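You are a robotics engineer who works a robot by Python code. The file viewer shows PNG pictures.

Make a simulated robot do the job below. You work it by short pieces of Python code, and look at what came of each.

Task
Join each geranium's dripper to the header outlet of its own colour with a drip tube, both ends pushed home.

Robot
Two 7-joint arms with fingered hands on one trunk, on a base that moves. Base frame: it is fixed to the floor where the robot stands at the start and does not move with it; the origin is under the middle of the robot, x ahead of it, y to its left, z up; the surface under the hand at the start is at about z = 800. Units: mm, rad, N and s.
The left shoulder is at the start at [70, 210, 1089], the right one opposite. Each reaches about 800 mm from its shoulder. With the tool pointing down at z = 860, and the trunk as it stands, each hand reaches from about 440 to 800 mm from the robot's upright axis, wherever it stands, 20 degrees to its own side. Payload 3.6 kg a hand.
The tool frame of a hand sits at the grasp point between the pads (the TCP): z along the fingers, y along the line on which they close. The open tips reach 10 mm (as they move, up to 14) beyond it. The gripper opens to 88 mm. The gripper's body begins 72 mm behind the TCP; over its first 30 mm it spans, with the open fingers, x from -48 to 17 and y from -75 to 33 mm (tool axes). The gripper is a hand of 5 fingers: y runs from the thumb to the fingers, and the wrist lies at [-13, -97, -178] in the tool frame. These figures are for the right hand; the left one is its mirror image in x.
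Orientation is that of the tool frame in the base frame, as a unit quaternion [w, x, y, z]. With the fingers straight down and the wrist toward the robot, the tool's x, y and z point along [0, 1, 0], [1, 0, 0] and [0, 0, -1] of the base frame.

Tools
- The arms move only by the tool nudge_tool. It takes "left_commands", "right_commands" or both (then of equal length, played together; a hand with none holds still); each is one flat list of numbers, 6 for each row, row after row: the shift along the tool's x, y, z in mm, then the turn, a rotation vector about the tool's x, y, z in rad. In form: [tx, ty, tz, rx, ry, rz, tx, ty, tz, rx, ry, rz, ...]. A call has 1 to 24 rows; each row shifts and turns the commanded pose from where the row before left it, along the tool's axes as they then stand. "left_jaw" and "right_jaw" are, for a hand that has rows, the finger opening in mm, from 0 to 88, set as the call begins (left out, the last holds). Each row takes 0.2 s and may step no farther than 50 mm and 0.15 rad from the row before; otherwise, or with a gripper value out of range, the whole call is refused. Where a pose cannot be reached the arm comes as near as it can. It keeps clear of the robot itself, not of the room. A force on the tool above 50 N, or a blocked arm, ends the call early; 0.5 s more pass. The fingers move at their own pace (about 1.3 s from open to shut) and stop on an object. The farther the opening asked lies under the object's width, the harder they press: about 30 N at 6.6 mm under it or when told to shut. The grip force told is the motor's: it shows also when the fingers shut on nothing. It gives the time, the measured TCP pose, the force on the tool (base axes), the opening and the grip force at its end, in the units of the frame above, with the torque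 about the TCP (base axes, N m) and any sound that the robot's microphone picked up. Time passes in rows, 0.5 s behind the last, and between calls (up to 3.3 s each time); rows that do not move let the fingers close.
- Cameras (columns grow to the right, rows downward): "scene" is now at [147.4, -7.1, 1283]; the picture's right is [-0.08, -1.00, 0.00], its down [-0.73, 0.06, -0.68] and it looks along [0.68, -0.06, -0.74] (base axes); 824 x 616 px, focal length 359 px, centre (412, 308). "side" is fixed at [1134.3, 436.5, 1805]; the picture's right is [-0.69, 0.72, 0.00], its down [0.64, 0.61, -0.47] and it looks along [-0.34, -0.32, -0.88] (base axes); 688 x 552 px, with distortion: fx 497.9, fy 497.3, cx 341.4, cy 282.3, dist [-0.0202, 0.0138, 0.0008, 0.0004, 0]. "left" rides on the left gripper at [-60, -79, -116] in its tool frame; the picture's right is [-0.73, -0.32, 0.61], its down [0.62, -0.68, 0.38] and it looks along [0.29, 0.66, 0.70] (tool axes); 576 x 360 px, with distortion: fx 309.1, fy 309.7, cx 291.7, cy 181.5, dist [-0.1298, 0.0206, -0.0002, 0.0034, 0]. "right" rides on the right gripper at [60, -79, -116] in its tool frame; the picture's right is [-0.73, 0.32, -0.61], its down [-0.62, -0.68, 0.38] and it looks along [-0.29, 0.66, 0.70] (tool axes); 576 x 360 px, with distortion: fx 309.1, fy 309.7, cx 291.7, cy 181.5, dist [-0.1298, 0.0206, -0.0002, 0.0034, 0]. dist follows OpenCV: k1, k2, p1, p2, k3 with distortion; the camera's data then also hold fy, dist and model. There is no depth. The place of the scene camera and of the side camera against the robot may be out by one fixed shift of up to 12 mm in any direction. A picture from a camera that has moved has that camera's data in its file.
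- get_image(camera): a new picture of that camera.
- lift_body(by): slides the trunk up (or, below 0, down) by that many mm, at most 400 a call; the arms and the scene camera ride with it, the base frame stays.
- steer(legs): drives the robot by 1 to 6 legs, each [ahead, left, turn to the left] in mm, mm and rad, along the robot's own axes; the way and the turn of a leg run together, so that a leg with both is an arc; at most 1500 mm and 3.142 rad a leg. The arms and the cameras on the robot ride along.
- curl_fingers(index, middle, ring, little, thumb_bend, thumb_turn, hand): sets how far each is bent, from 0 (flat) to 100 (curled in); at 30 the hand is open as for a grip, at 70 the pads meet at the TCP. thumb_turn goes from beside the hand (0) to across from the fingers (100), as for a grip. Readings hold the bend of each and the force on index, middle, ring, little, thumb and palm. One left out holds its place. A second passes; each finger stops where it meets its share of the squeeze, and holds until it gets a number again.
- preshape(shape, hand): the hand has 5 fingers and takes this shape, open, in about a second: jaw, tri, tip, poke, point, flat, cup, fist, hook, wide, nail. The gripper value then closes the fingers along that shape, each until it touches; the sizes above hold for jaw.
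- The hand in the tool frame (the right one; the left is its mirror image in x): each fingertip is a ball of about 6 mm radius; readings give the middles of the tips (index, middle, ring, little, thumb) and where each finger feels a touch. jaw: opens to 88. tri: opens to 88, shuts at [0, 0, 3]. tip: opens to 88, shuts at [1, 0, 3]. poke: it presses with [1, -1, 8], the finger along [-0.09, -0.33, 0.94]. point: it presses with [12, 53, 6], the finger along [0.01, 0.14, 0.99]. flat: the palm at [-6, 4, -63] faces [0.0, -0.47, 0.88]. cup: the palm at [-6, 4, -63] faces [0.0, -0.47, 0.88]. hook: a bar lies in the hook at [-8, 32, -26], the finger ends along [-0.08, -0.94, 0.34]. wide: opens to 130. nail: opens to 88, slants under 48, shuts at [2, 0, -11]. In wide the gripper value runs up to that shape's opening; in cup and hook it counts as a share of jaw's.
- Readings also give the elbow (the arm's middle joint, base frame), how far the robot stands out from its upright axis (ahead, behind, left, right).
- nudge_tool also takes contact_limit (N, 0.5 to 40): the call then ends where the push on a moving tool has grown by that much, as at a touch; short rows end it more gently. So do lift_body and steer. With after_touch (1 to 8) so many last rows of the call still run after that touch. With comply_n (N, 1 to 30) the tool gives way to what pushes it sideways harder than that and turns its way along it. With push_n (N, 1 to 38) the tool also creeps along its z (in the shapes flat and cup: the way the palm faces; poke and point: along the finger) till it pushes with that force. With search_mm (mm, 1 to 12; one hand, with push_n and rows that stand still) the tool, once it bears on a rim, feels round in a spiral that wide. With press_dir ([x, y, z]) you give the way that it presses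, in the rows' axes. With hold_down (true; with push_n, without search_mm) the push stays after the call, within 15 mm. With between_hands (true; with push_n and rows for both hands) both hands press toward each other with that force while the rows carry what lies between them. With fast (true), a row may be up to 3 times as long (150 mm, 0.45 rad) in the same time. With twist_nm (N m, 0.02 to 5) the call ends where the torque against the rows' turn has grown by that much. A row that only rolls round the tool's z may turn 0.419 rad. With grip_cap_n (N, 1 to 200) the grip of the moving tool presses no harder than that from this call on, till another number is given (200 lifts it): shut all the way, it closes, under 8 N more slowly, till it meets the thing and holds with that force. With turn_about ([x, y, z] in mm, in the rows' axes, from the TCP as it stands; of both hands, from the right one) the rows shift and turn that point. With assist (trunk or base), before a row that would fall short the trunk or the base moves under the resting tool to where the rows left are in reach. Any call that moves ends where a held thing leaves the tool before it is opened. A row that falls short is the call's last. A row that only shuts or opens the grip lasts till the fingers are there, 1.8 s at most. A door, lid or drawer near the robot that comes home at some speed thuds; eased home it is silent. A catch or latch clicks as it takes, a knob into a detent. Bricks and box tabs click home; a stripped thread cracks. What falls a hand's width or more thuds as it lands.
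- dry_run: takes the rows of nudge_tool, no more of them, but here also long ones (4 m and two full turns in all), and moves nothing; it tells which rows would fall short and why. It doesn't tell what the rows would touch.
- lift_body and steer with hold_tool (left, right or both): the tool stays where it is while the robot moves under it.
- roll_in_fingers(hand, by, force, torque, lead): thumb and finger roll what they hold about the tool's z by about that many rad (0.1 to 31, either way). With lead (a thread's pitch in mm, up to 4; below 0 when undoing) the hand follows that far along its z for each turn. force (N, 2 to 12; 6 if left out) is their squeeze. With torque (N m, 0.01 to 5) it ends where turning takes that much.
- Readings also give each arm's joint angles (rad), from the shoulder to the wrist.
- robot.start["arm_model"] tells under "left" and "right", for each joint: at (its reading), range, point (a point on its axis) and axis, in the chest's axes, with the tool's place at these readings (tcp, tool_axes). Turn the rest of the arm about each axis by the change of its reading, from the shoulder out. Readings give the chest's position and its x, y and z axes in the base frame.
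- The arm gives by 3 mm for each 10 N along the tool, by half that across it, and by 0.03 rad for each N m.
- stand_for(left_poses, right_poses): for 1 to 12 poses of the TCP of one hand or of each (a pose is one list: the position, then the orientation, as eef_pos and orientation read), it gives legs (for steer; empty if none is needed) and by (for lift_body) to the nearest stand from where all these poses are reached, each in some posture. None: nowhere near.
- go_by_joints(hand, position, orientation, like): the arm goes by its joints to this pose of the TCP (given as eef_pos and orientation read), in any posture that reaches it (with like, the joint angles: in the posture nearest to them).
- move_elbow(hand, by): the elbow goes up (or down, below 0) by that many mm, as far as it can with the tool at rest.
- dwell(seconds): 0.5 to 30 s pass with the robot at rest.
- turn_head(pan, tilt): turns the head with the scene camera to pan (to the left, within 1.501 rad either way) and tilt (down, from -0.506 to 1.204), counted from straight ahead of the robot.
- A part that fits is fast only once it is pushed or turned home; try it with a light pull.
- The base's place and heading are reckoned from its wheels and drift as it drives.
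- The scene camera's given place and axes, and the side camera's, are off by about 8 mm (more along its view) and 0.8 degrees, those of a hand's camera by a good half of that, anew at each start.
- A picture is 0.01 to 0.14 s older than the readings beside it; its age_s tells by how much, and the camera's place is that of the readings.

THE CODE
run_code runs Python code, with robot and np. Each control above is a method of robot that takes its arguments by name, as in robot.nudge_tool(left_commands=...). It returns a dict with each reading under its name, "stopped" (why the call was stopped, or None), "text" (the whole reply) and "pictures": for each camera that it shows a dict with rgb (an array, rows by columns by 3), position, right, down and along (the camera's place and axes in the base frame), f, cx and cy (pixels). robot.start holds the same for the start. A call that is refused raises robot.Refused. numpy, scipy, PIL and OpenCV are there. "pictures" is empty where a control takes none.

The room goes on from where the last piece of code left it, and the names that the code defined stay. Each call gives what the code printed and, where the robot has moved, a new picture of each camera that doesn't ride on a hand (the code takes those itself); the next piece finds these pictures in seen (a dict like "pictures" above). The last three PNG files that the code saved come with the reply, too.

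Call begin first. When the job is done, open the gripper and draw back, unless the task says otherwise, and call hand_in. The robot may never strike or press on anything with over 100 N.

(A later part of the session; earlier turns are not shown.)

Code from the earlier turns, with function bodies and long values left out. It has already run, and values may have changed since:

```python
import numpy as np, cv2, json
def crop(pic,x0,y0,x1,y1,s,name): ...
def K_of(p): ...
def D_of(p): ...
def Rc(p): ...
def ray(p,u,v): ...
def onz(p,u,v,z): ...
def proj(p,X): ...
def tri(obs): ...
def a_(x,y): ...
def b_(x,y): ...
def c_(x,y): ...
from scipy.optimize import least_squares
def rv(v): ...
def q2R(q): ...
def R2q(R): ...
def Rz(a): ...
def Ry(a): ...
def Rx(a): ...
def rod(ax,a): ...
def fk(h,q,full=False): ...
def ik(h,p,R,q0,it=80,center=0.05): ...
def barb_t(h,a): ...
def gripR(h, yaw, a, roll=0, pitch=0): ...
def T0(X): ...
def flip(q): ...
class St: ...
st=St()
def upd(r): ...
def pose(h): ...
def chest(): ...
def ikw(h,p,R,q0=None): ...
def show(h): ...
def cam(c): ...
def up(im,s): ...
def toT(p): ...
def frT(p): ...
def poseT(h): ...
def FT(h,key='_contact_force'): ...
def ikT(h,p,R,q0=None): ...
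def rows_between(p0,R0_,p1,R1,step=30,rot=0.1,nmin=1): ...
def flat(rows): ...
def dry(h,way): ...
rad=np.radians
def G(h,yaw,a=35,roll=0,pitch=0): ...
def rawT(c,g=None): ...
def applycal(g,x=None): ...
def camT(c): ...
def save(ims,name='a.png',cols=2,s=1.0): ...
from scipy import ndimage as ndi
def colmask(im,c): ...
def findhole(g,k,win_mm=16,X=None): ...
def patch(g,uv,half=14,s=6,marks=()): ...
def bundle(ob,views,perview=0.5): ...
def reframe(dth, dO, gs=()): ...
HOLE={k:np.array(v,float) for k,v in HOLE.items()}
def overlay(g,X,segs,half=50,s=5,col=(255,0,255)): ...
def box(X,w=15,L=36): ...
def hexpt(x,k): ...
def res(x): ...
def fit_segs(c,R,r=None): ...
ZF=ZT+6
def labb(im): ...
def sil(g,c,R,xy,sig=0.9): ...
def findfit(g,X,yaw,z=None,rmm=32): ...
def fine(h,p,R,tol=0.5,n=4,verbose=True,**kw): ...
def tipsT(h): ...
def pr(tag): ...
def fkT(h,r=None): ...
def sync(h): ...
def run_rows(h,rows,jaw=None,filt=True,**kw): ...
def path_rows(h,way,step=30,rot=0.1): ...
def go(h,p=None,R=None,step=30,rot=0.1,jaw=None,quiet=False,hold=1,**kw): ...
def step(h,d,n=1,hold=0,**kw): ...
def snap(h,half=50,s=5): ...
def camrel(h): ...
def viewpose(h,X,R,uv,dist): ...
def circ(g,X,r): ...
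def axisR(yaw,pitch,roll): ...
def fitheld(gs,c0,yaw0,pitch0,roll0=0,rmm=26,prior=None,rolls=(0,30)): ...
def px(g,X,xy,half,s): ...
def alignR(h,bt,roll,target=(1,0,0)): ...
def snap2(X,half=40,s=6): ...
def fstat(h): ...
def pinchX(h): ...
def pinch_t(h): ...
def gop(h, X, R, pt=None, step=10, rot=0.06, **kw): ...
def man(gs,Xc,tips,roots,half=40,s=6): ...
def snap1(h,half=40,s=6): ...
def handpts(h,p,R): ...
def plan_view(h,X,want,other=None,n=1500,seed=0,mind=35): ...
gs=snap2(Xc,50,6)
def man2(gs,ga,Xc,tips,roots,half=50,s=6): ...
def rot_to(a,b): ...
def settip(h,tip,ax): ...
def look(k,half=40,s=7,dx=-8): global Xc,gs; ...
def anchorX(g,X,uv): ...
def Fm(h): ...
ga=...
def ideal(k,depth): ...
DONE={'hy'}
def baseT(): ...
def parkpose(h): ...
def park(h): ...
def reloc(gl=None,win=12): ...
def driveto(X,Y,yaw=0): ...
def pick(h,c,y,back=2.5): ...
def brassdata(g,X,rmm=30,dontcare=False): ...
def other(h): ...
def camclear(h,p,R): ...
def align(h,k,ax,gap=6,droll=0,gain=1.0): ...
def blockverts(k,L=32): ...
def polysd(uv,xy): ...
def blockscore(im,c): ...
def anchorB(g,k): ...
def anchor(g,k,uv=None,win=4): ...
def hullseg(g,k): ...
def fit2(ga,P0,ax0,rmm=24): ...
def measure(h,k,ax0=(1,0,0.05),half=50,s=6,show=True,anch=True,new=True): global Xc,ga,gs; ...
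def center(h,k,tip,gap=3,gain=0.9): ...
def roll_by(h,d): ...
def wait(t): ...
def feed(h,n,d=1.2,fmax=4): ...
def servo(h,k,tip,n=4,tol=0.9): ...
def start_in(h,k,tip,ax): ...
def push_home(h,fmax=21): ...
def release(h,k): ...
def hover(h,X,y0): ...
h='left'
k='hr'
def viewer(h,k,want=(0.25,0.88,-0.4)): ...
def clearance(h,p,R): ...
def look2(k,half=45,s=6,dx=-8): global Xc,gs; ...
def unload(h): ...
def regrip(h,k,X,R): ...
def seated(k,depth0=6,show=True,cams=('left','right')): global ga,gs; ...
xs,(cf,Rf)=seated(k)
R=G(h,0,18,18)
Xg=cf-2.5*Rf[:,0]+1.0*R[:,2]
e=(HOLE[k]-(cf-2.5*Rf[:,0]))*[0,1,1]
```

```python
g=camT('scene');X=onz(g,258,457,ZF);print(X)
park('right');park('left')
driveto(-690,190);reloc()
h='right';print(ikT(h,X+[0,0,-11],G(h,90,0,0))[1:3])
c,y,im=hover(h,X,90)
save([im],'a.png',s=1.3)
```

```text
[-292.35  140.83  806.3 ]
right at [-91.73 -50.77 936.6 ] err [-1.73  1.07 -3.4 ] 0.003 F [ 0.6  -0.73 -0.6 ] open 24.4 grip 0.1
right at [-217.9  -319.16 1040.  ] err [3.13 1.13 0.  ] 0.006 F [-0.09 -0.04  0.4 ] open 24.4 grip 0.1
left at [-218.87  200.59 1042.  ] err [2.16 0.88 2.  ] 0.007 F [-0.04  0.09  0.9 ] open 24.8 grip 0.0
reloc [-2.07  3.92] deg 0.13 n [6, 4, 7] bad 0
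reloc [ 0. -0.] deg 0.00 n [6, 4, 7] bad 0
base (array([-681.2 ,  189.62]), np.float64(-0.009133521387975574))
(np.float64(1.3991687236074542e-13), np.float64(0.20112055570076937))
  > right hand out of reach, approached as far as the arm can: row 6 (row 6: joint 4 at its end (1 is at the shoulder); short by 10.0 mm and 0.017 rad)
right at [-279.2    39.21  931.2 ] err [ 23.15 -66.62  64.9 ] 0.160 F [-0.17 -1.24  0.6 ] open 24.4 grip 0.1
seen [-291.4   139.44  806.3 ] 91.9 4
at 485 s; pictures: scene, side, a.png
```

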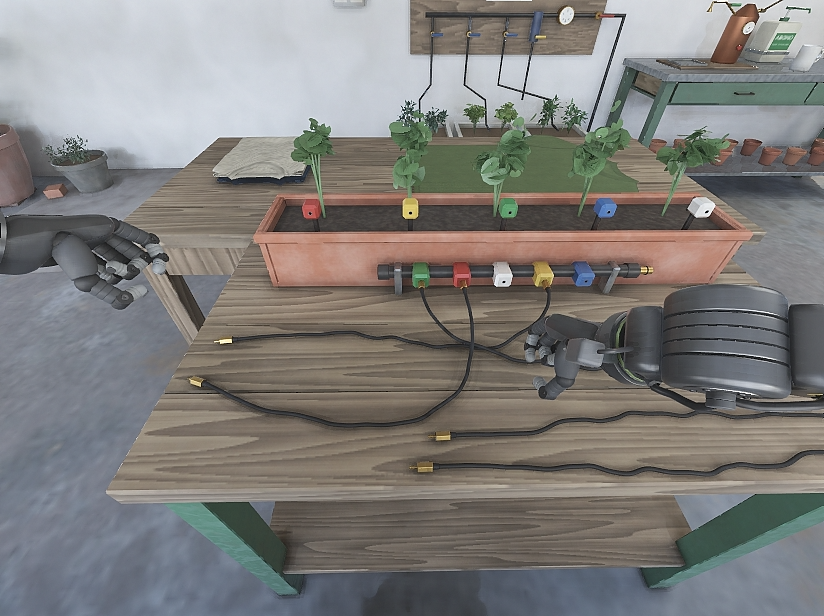

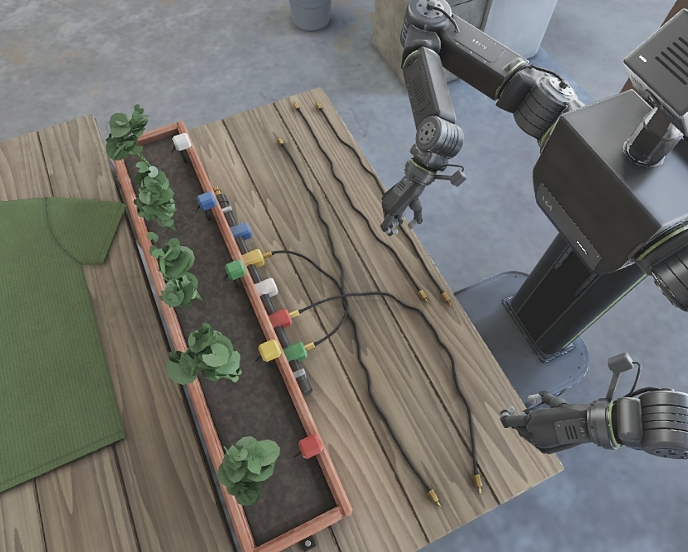

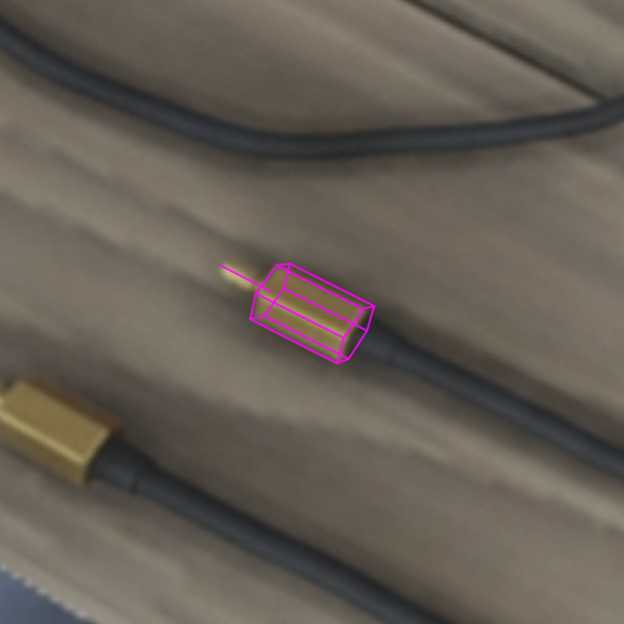

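```python
print(st.r['chest position'],st.r['right_joint angles'])
_rr=run_rows
def run_rows(h,rows,jaw=None,filt=True,**kw):
    for i in range(0,len(rows),24):
        r=_rr(h,rows[i:i+24],jaw,filt,**kw)
        if 'out of reach' in r['text']:
            sync(h);r['stopped']=r['stopped'] or 'short'
        if r['stopped']:break
    return r
sync(h)
driveto(-740,190)
step(h,[50,0,0],n=3)
c,y,im=hover(h,c,y)
res_=pick(h,c,y);ims=[im];snap1(h);save(ims,'a.png');print(baseT(),st.r['chest position'])
```

```text
[306.4, 430.0, 1084.8] [1.944, 1.213, -1.925, 2.515, -2.108, 1.037, -1.56]
seen [-291.18  138.88  806.3 ] 92.0 14
refined [-291.85  138.63  806.3 ] 91.7 11
STOPPED: stopped in row 7 (right hand): the force on the tool changed by as much as was asked; the commanded pose now lies on the row's line, as far along as the tool got
down [-0.26 -1.52  0.81]
open 8.8 grip 4.9 ff [3.8, 0.0, 3.6] tips [[4.0, 9.4, -11.8], [-7.0, -2.7, -48.2], [2.4, -11.6, -12.2]] touch [[3.6, 5.0, -12.2], None, [3.1, -7.2, -10.8]] F [-0.06 -0.67 -0.3 ] pos [-291.32  134.6   811.4 ]
open 6.8 grip 8.9 ff [7.4, 0.0, 7.2] tips [[4.4, 8.2, -9.8], [-7.4, -1.3, -48.7], [2.8, -11.4, -12.2]] touch [[4.2, 4.9, -11.4], None, [2.8, -6.9, -10.8]] F [-0.47 -0.18 -0.9 ] pos [-291.34  134.38  811.4 ]
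(array([-744.16,  188.99]), np.float64(-0.0021335213879755677)) [252.5, 451.6, 1089.8]
at 500 s; pictures: scene, side, a.png
```

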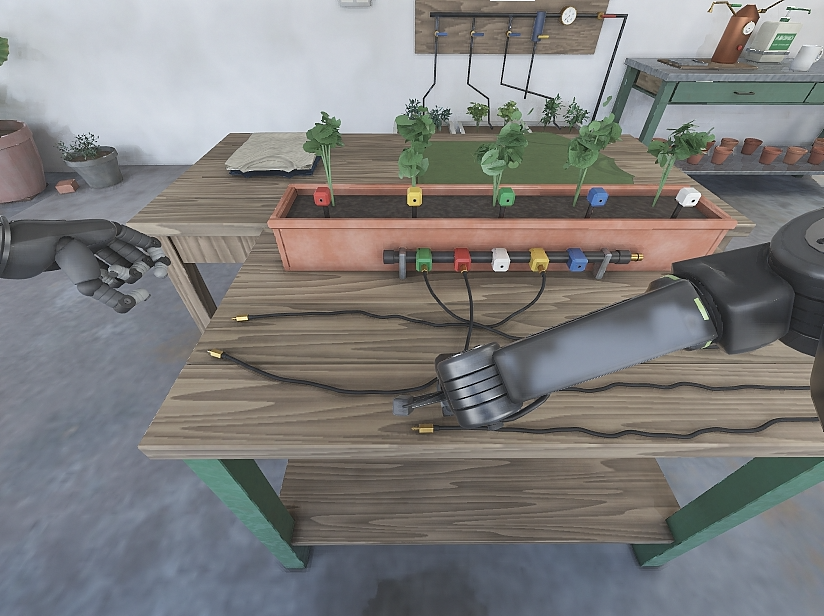

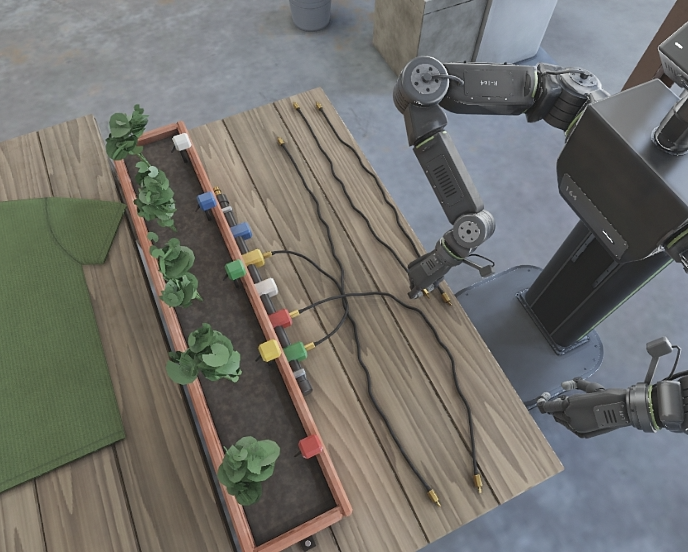

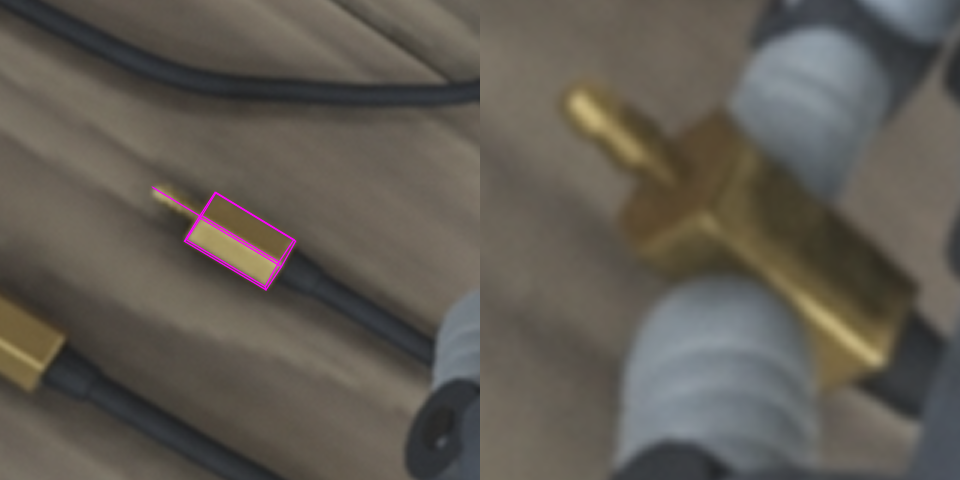

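```python
gop(h,pinchX(h)+[0,10,60],G(h,85,18,0));fstat(h)
driveto(-655,150);fstat(h)
reloc()
k='hw'
for X,R in [([-150,70,888],G(h,50,22,18)),([-90,25,888],G(h,20,22,35)),([-55,0,880],G(h,0,22,43)),([-45,0,849],G(h,0,22,43))]:
    r=gop(h,X,R,step=12)
    if r['stopped']:break
fstat(h)
viewer(h,k);tip,ax=measure(h,k)
```

```text
open 6.3 grip 8.9 ff [7.4, 0.0, 7.3] tips [[4.4, 8.2, -9.8], [-7.4, -1.3, -48.7], [2.5, -12.4, -12.2]] touch [[4.0, 5.5, -11.3], None, [3.2, -7.6, -11.1]] F [-0.31  0.52  0.2 ] pos [-291.25  147.81  869.5 ]
open 6.2 grip 8.9 ff [7.9, 0.0, 7.9] tips [[4.3, 9.2, -9.9], [-7.4, -1.3, -48.7], [3.8, -12.4, -11.6]] touch [[5.0, 3.7, -10.9], None, [3.7, -7.7, -11.1]] F [-0.22  0.02 -0.1 ] pos [-199.87  107.93  869.  ]
reloc [0.72 0.35] deg 0.06 n [4, 0, 7] bad 2
reloc [0.05 0.14] deg -0.04 n [5, 0, 7] bad 1
base (array([-654.24,  151.89]), np.float64(-0.0024753852476917526))
  gop err [-3.25  1.15  0.31] F [0.36 0.46 0.9 ]
open 6.2 grip 8.9 ff [8.1, 0.0, 7.8] tips [[4.3, 9.2, -9.9], [-7.4, -1.3, -48.7], [3.6, -12.8, -11.9]] touch [[5.0, 4.2, -11.4], None, [4.4, -8.6, -10.4]] F [0.58 0.44 0.7 ] pos [-45.96   7.7  837.6 ]
view [-35.76 122.65 885.82] [ 0.37 -0.68 -0.63] (-96, 49, 0, array([169., 207.]), 255, 14) mg 0.60
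left at [-86.12 160.03 939.4 ] err [-0.36 -2.62  3.58] 0.009 F [ 0.22 -0.56  0.3 ] open 24.8 grip 0.1
tip-hole [-22.76  -3.55   3.74] yaw -4.9 pitch 12.0 dx -3.4 cost 85 pinch behind centre 0.8 shifts [array([-0.2, -0.1,  0. ]), array([ 3.1, -0. ,  0.6])]
at 524 s; pictures: scene, side, a.png
```

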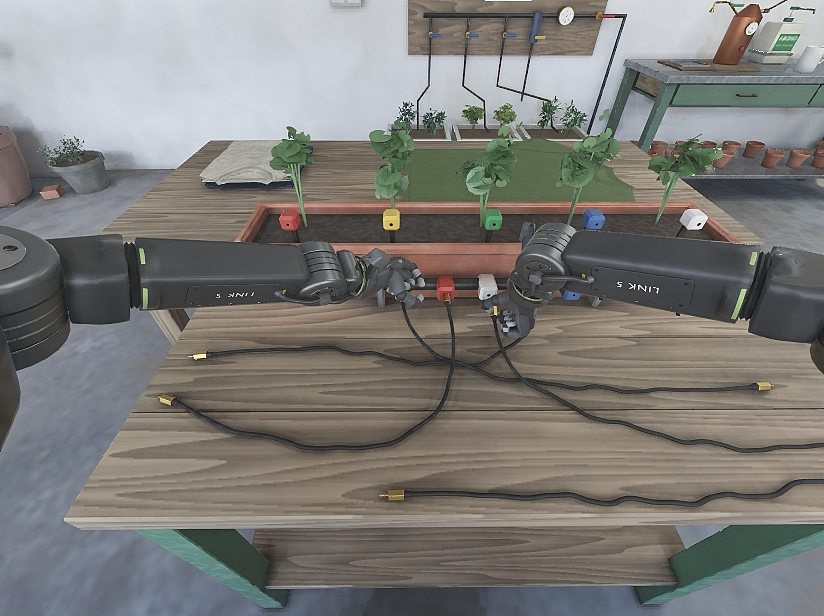

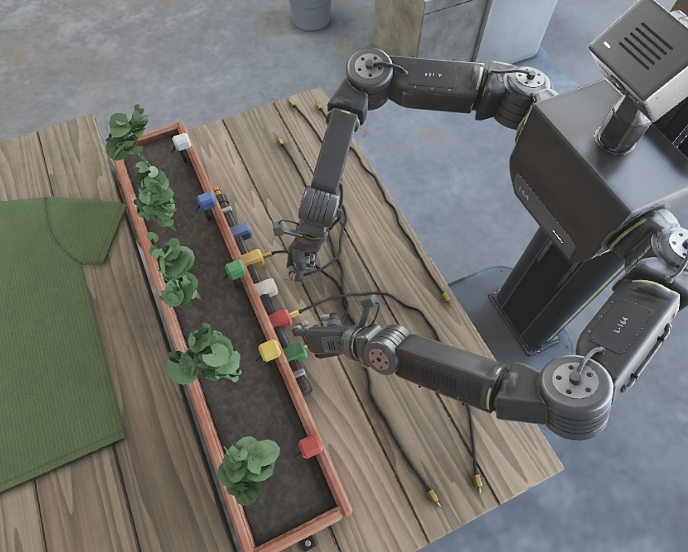

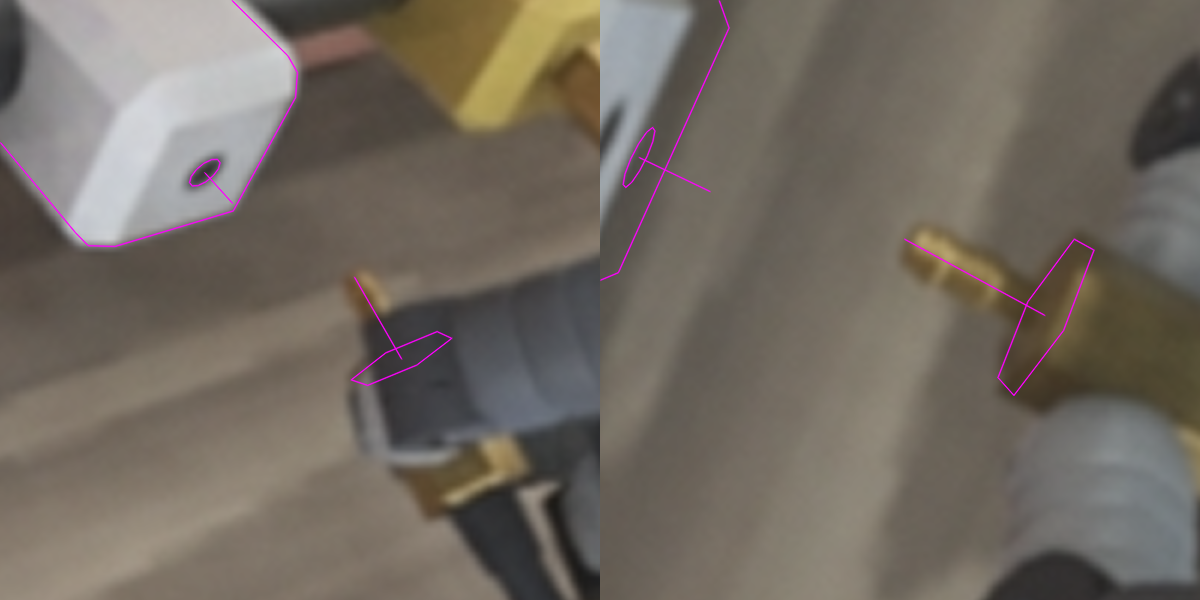

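```python
def anchor(g,k,uv=None,win=3):
    dv=HOLE[k]-g['position'];dv/=np.linalg.norm(dv)
    b=anchorB(g,k)
    if uv is None:
        f=findhole(b,k,1.8) if dv[0]>0.22 else None
        if f is None: return b
        uv=f[0]
    return anchorX(g,HOLE[k],uv)
tip,ax=measure(h,k,new=False,show=False)
align(h,k,ax,gap=8,droll=4,gain=0.75);wait(2.5);tip,ax=measure(h,k);fstat(h)
```

```text
tip-hole [-22.75  -3.57   3.73] yaw -5.0 pitch 11.7 dx -3.4 cost 85 pinch behind centre 0.8 shifts [array([-0.2, -0.1,  0. ]), array([ 3.1, -0. ,  0.6])]
end ik 0.0 0.38 cam [ 32.48 -25.32 984.31] clear 21 lean 13
not moved
tip-hole [-23.48  -2.53   2.57] yaw -2.1 pitch 13.0 dx -3.6 cost 88 pinch behind centre 1.2 shifts [array([-0.2, -0.1, -0. ]), array([ 3.1, -0. ,  0.7])]
open 6.1 grip 8.6 ff [8.3, 0.0, 8.2] tips [[3.5, 8.8, -10.1], [-7.4, -1.3, -48.7], [3.5, -11.0, -11.8]] touch [[3.6, 5.2, -10.0], None, [4.6, -6.8, -11.2]] F [ 0.6  -0.73  0.3 ] pos [-44.83   7.82 837.5 ]
at 530 s; pictures: scene, side, a.png
```

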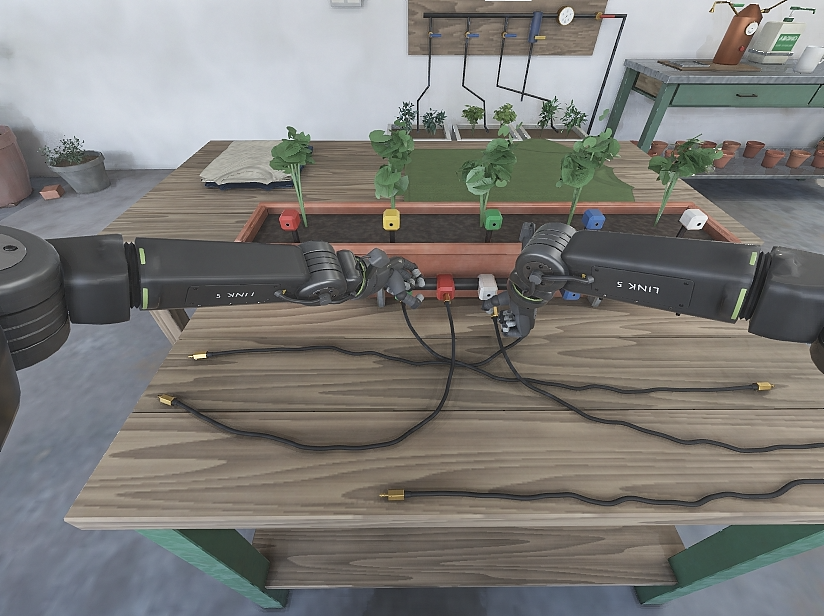

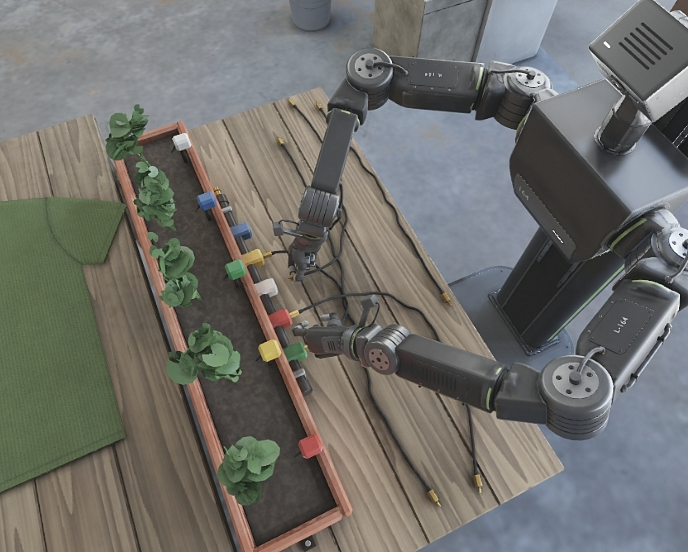

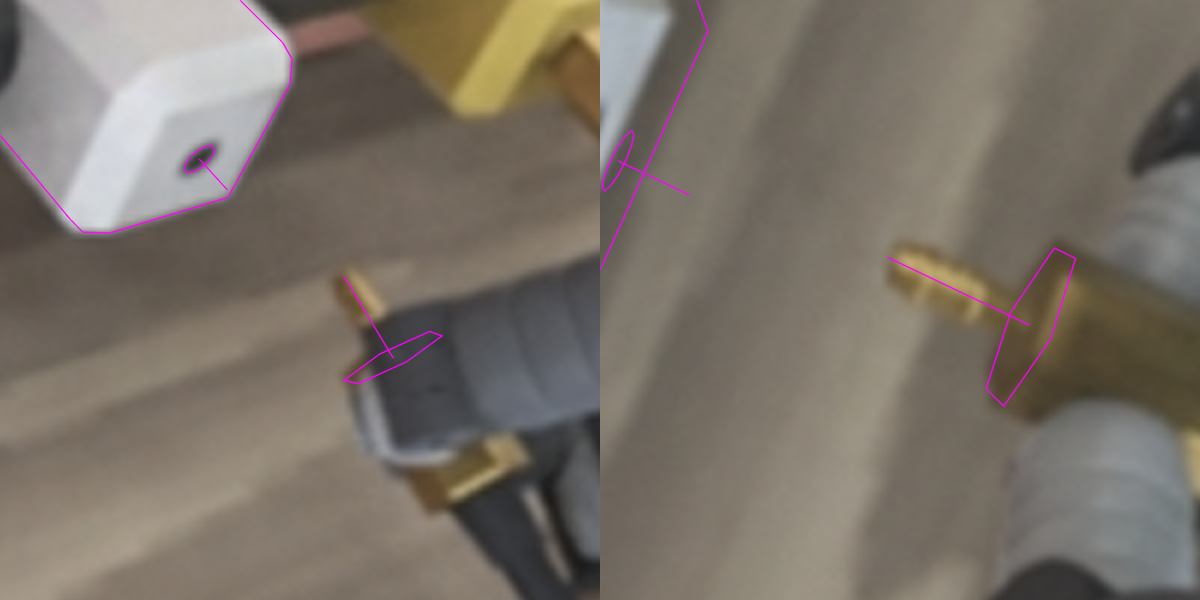

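```python
def anchorB(g,k,rng_mm=4):
    H0=HOLE[k];sc=g['f']/((H0-g['position'])@g['along']);l=labb(g['rgb'])*np.array([0.6,1,1],np.float32)
    gx=np.stack([ndi.gaussian_filter(l[...,i],0.8,order=(0,1)) for i in range(3)],-1);gy=np.stack([ndi.gaussian_filter(l[...,i],0.8,order=(1,0)) for i in range(3)],-1)
    V_=hullseg(g,k);pts=[];nr=[];a,b=proj(g,H0+[2,0,0]),proj(g,H0+[-40,0,0]);e=b-a
    for p0,p1 in zip(V_[:-1],V_[1:]):
        n=max(2,int(np.linalg.norm(p1-p0)*1.0));X=p0+(p1-p0)*((np.arange(n)+.5)/n)[:,None];X=X[X[:,0]<H0[0]+13]
        if len(X)==0:continue
        uv=np.atleast_2d(proj(g,X));d=proj(g,p1)-proj(g,p0)
        if np.linalg.norm(d)<1e-3:continue
        d/=np.linalg.norm(d);t=np.clip((uv-a)@e/(e@e),0,1);far=np.linalg.norm(uv-a-t[:,None]*e,axis=1)>(8 if k in DONE else 4)*sc
        pts+=list(uv[far]);nr+=[[d[1],-d[0]]]*int(far.sum())
    pts=np.array(pts);nr=np.array(nr)
    def score(sh):
        q=(pts[None]+sh[:,None]).reshape(-1,2);n=np.tile(nr,(len(sh),1));v=0
        for i in range(3):
            v=v+(ndi.map_coordinates(gx[...,i],[q[:,1],q[:,0]],order=1)*n[:,0]+ndi.map_coordinates(gy[...,i],[q[:,1],q[:,0]],order=1)*n[:,1])**2
        return (v**0.35).reshape(len(sh),-1).mean(1)
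    r=np.arange(-rng_mm*sc,rng_mm*sc,0.5);sh=np.array([[u,v] for u in r for v in r]);s0=sh[np.argmax(score(sh)*(1-0.1*(np.linalg.norm(sh,axis=1)/(rng_mm*sc))**2))]
    r=np.arange(-1.5,1.51,0.15);sh=s0+np.array([[u,v] for u in r for v in r]);s_=score(sh);w=np.clip(s_-0.93*s_.max(),0,None);s1=(sh*w[:,None]).sum(0)/w.sum()
    Xr=H0+[2,0,0];return anchorX(g,Xr,proj(g,Xr)+s1)
print([anchorB(g,k)['shift'] for g in gs])
tip,ax=measure(h,k,new=False,show=False)
align(h,k,ax,gap=8,droll=10,gain=0.55);wait(2.5);tip,ax=measure(h,k);fstat(h)
```

```text
[array([-0.27, -0.1 , -0.09]), array([-0.05, -0.23, -0.05])]
tip-hole [-23.48  -2.53   2.57] yaw -2.1 pitch 13.0 dx -3.6 cost 88 pinch behind centre 1.2 shifts [array([-0.2, -0.1, -0. ]), array([ 3.1, -0. ,  0.7])]
end ik 0.0 0.43 cam [ 28.7  -40.53 982.1 ] clear 33 lean 16
tip-hole [-9.67  3.34  1.58] yaw 5.1 pitch 5.6 dx -0.3 cost 72 pinch behind centre -0.3 shifts [array([-0.2, -0.1,  0. ]), array([-0.4, -0.5, -0.2])]
open 6.1 grip 9.4 ff [8.3, 0.0, 8.1] tips [[4.1, 6.4, -10.4], [-7.4, -1.3, -48.7], [1.5, -11.9, -10.4]] touch [[3.8, 4.1, -10.2], None, [3.1, -7.6, -10.3]] F [-1.36  0.76  0.2 ] pos [-31.23  10.36 840.4 ]
at 535 s; pictures: scene, side, a.png
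```

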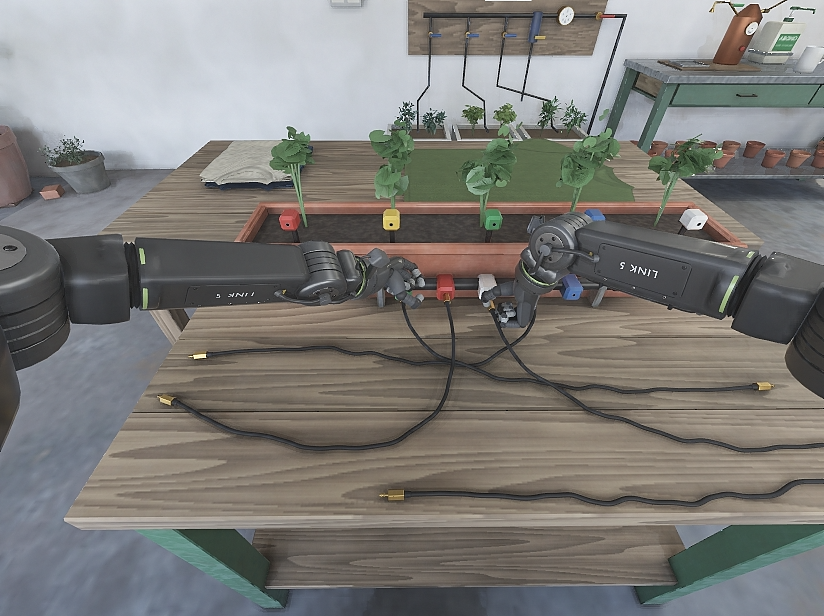

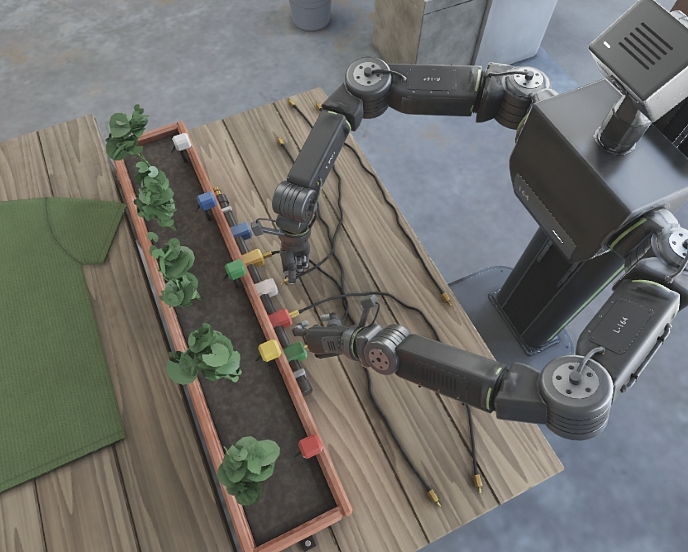

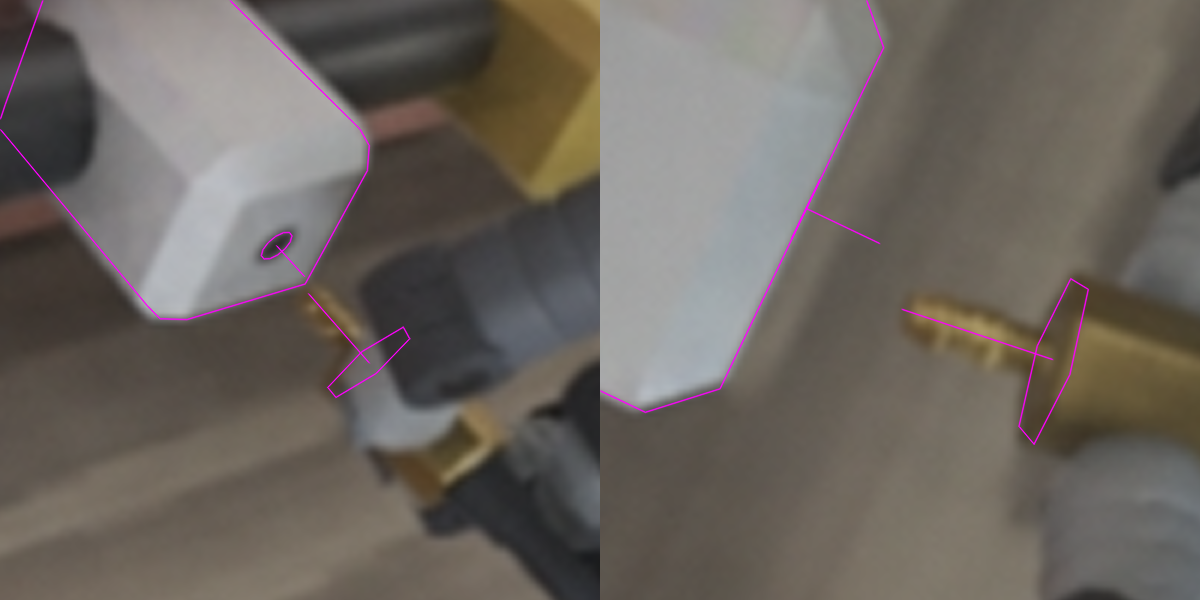

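```python
def anchor(g,k,uv=None,win=3):
    dv=HOLE[k]-g['position'];dv/=np.linalg.norm(dv)
    b=anchorB(g,k)
    if uv is None:
        f=findhole(b,k,1.5) if dv[0]>0.3 else None
        if f is None or np.linalg.norm(f[0]-proj(b,HOLE[k]))>1.5: return b
        uv=f[0]
    return anchorX(g,HOLE[k],uv)
align(h,k,ax,gap=7,droll=1,gain=0.85);wait(2);tip,ax=measure(h,k)
tip,ax,ok=servo(h,k,tip)
if ok and ax[0]>np.cos(rad(7)): start_in(h,k,tip,ax);fstat(h);look2(k)
```

```text
end ik 0.0 0.38 cam [ 37.86 -47.45 978.64] clear 35 lean 16
tip-hole [-8.3   0.58 -1.27] yaw 0.8 pitch -2.6 dx -0.5 cost 65 pinch behind centre -1.9 shifts [array([-0.2, -0.1,  0. ]), array([-1.2,  0.3,  0.2])]
tip-hole [-4.21  1.31 -0.06] yaw 2.7 pitch -2.7 dx -1.1 cost 58 pinch behind centre -1.5 shifts [array([-0.1, -0. ,  0. ]), array([-0.7, -0.2, -0. ])]
tip-hole [-3.92 -0.03  0.06] yaw 2.7 pitch -2.5 dx -1.0 cost 62 pinch behind centre -1.6 shifts [array([-0.1, -0. , -0.1]), array([-0.1,  0. ,  0. ])]
-0.3/-0.4 F[-0.3, -0.3, 0.2] | 0.9/-0.5 F[-0.1, -0.2, -0.3] | 2.1/2.8 F[-1.4, -0.7, -0.4] | 3.3/1.6 F[-2.8, -0.7, -0.5] | 4.5/3.7 F[-4.4, -0.7, -0.7]
open 5.9 grip 9.0 ff [9.4, 0.0, 8.5] tips [[3.1, 8.2, -10.1], [-7.4, -1.3, -48.7], [1.4, -11.3, -12.2]] touch [[1.8, 4.9, -9.6], None, [0.7, -7.3, -11.2]] F [-3.89 -0.74 -2.2 ] pos [-16.25   8.72 842.6 ]
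at 551 s; pictures: scene, side, a.png
```

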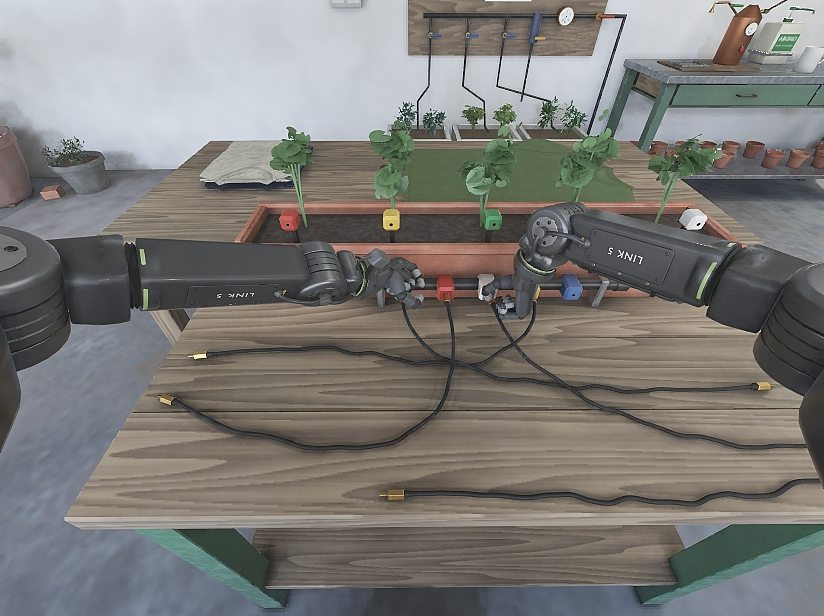

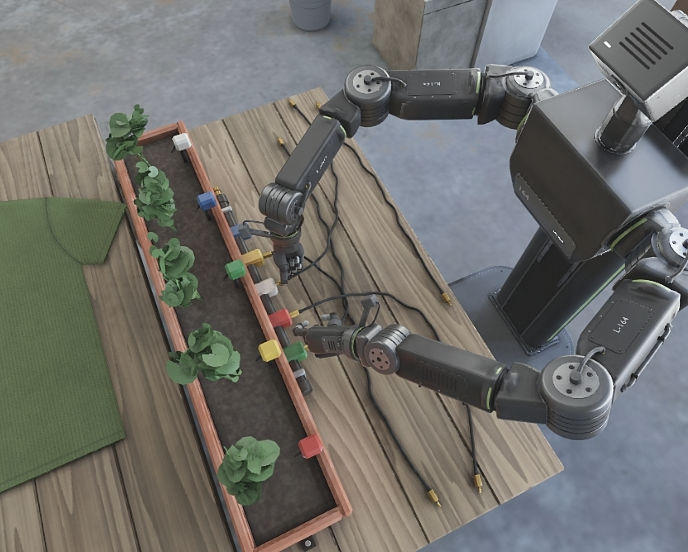

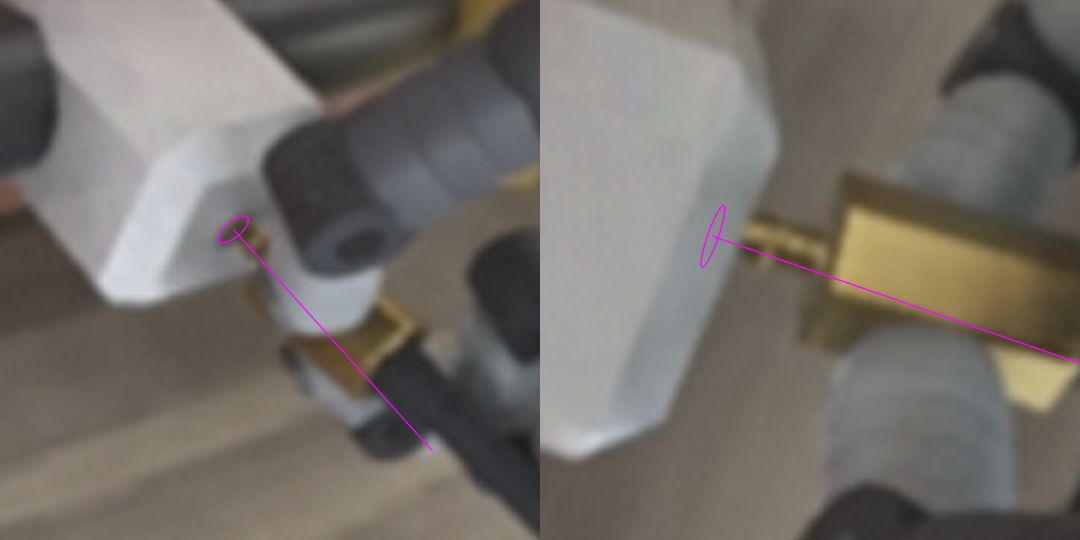

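```python
step(h,[0,1.3,-0.6],hold=2,filt=False,jaw=0,grip_cap_n=16)
feed(h,6,1.2,9.0);fstat(h)
unload(h);Xg=pinchX(h);Rg=st.cmd[h][1].copy()
step(h,[0,0,0],n=4,jaw=24,filt=False)
step(h,[-5,0,0],n=2,hold=1,contact_limit=3)
xs,(cf,Rf)=seated(k);print(Xg,cf,'thumb dir deg',np.degrees(np.arctan2(-Rg[2,1],-Rg[1,1])))
```

```text
5.7/3.4 F[-4.6, -1.3, -0.6] | 6.9/6.4 F[-5.5, -1.2, -0.7] | 8.1/6.1 F[-7.4, -1.4, -1.6] | 9.3/7.9 F[-8.4, -1.1, -1.2] | 10.5/8.4 F[-9.5, -0.9, -1.6]
open 6.2 grip 16.2 ff [16.2, 0.0, 14.0] tips [[3.1, 8.2, -10.1], [-7.4, -1.3, -48.7], [0.3, -9.7, -13.3]] touch [[3.2, 5.5, -11.5], None, [0.6, -5.9, -13.2]] F [-10.43  -1.01  -2.2 ] pos [-11.61   8.89 842.5 ]
unloaded [-0.78 -0.15 -1.07] [-14.45   0.88 849.27]
depth 6.0 yaw 2.9 pitch 0.0 roll 44 off [-0.68 -0.34] cost 33
[-14.45   0.88 849.27] [-15.93  -1.62 850.05] thumb dir deg 53.869826150104295
at 561 s; pictures: scene, side, a.png
```

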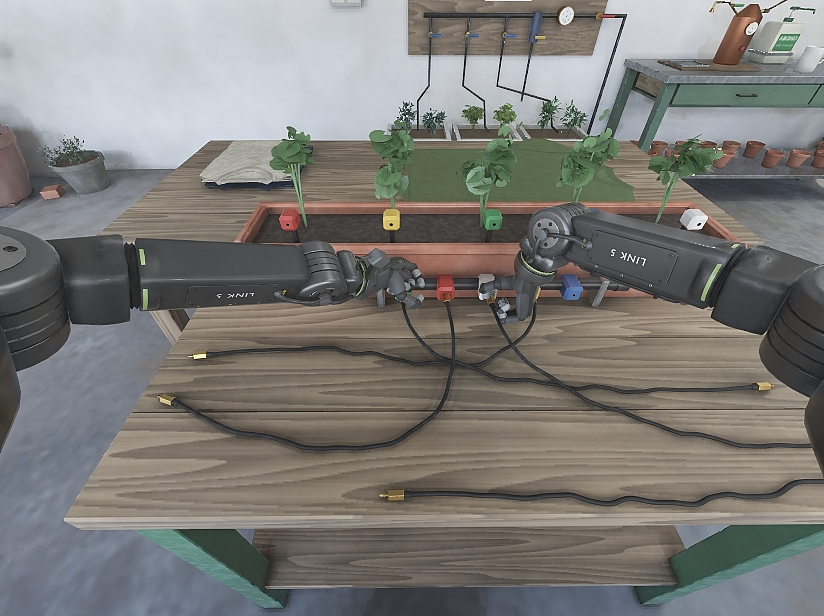

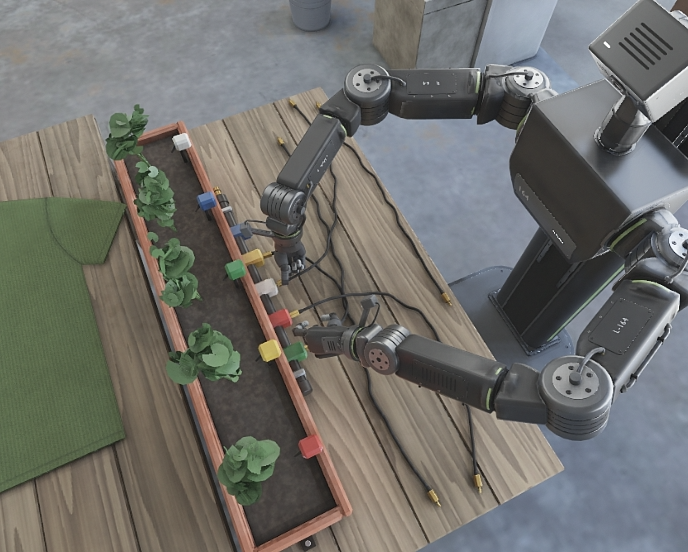

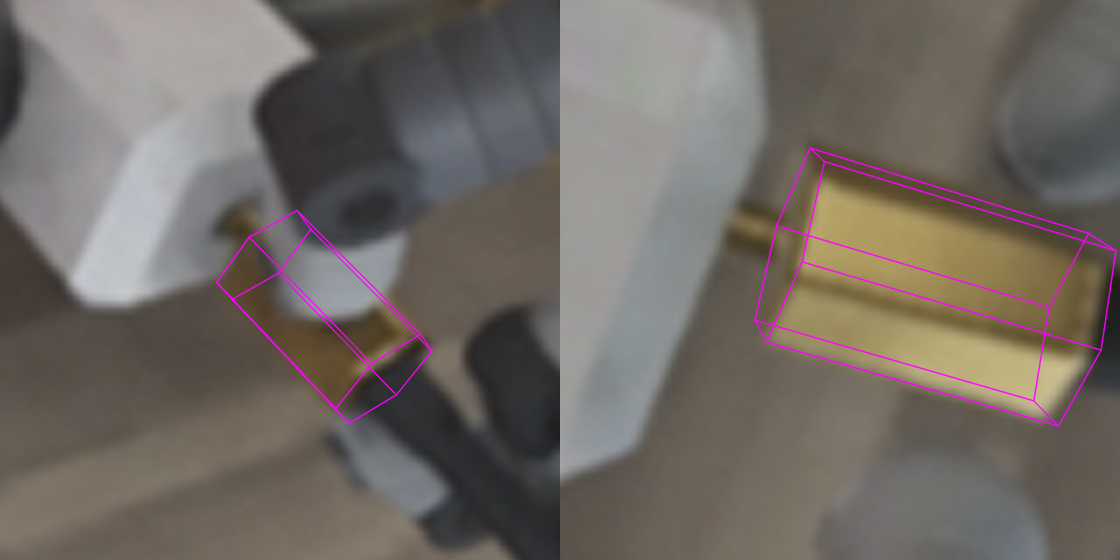

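```python
step(h,[0,0,0],n=4,jaw=0,grip_cap_n=10,filt=False);fstat(h);print(pinchX(h),Fm(h))
st.x0=st.cmd[h][0][0]-6
if push_home(h,fmax=22): release(h,k);DONE.add(k)
else: look2(k)
```

```text
open 6.5 grip 10.1 ff [8.0, 0.1, 7.6] tips [[3.3, 8.7, -10.1], [-6.8, -2.8, -47.3], [1.5, -11.9, -11.9]] touch [[1.7, 5.2, -11.3], None, [3.1, -7.5, -11.3]] F [-1.49 -0.03 -0.1 ] pos [-19.99   6.74 842.5 ]
[-20.52  -1.3  850.52] [-0.37 -0.41 -0.05]
7.2/6.3 F[-2.6, -0.7, 0.2] | 8.4/5.8 F[-5.2, -1.2, 0.0] | 9.6/7.0 F[-7.8, -0.5, 0.1]
10.8/7.0 F[-9.0, -1.0, 0.2] | 12.0/7.5 F[-9.3, -0.5, -0.1] | 13.2/9.6 F[-9.9, -0.8, -0.1] | 14.4/10.7 F[-11.3, 0.1, -0.2] | 15.6/10.4 F[-13.0, 0.3, -0.1] | 16.8/11.6 F[-14.7, 0.6, 0.1] | 18.0/13.2 F[-15.8, 0.7, 0.2] | 19.2/14.2 F[-17.2, 0.7, -0.1] | 20.4/13.8 F[-18.4, 0.9, -0.2] | 21.6/13.8 F[-18.3, 0.6, -0.1] | 22.8/16.1 F[-19.1, 0.0, 0.2] | 24.0/16.6 F[-19.0, 0.3, -0.1] | 25.2/18.9 F[-19.3, 0.6, 0.0] | 26.4/19.5 F[-19.0, 0.1, -0.1] | 27.6/21.2 F[-19.8, 2.0, -0.0] | 28.8/21.0 F[-19.9, 1.5, -0.3]
open 3.1 grip 29.5 ff [26.6, 0.0, 31.0] tips [[2.9, 8.4, -9.6], [-7.6, -1.2, -48.9], [-5.8, -7.4, -14.2]] touch [[1.9, 5.5, -11.1], None, [-5.2, -4.1, -13.3]] F [-20.56   1.1    0.3 ] pos [ -4.61   8.26 842.2 ]
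at 582 s; pictures: scene, side, a.png
```

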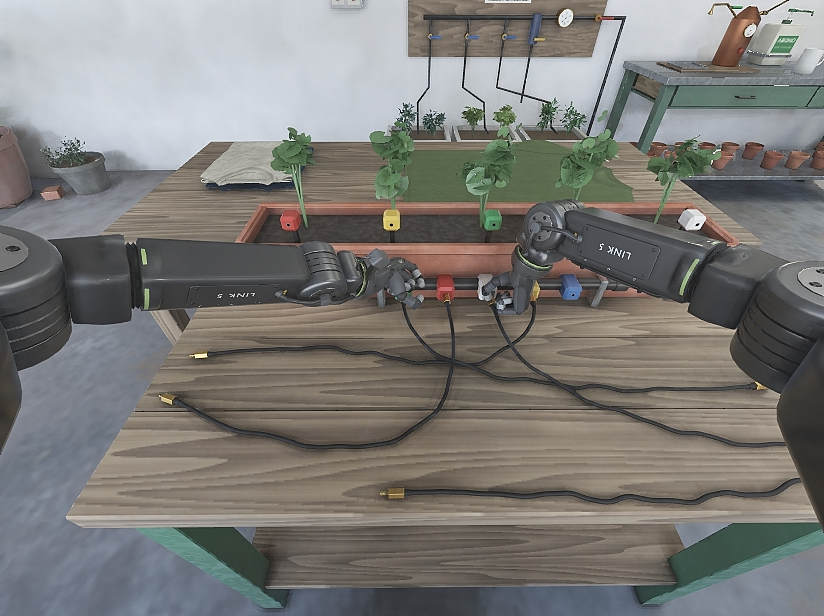

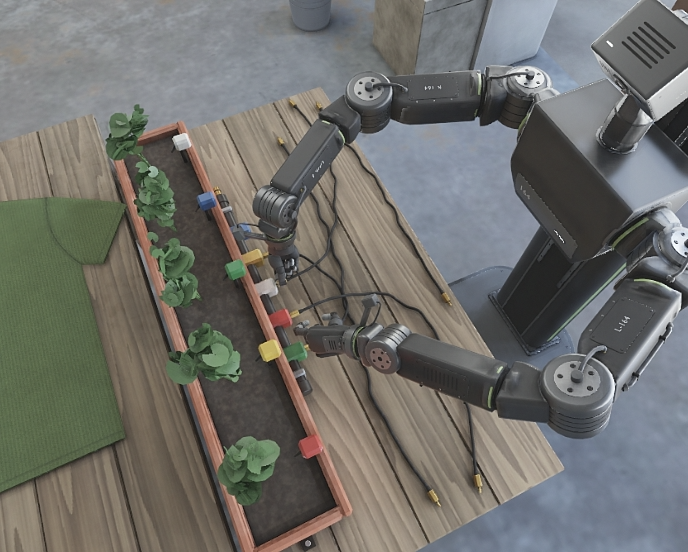

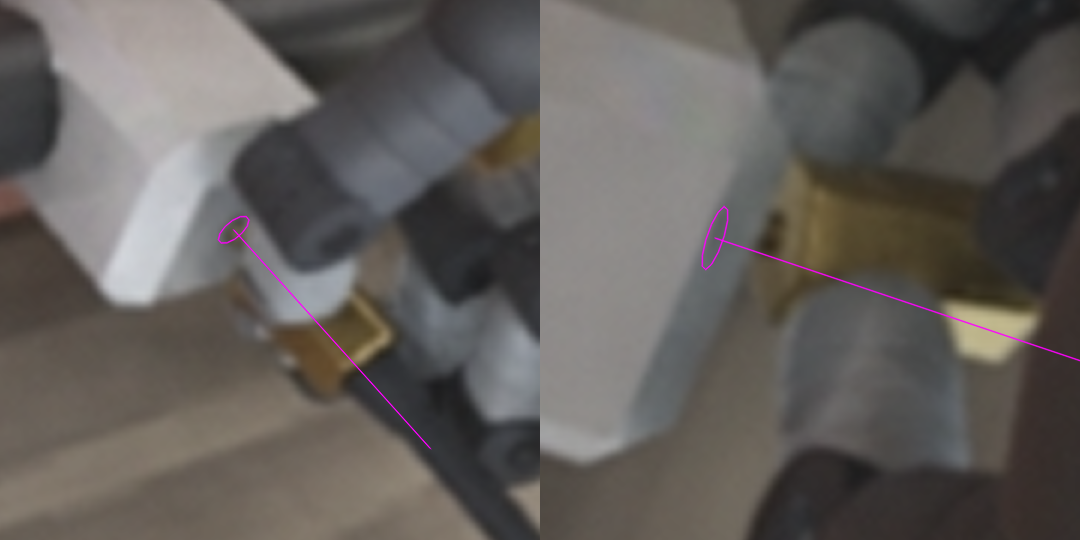

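```python
unload(h)
step(h,[0,0,0],n=4,jaw=24,filt=False)
step(h,[-10,0,0],n=3,hold=1,contact_limit=3)
def leadR(h,lean,roll,lead):
    R=G(h,0,lean,roll);best=None
    for sg in(1,-1):
        R2=R@Rz(sg*rad(lead))
        if -R2[0,1]>=0:return R2
Rg=leadR(h,30,52,11);print(Rg,ikT(h,HOLE[k]+[-2,0,-10],Rg)[1:3],camclear(h,HOLE[k]+[0,8,-8],Rg))
gop(h,None,Rg,step=2,rot=0.03,contact_limit=3)
xs,(cf,Rf)=seated(k,7);print(cf,pinchX(h))
```

```text
unloaded [0.09 2.02 0.11] [-11.57   0.6  850.04]
[[ 0.85 -0.17  0.5 ]
 [-0.5  -0.53  0.68]
 [ 0.15 -0.83 -0.53]] (np.float64(4.4828387109675587e-13), np.float64(0.5120090075904685)) (array([  7.83, -55.99, 982.14]), np.float64(58.946353454669804))
depth 6.2 yaw 0.4 pitch 5.1 roll 45 off [-0.65 -0.34] cost 20
[-15.73  -0.78 848.39] [-18.34  -0.15 849.93]
at 591 s; pictures: scene, side, a.png
```

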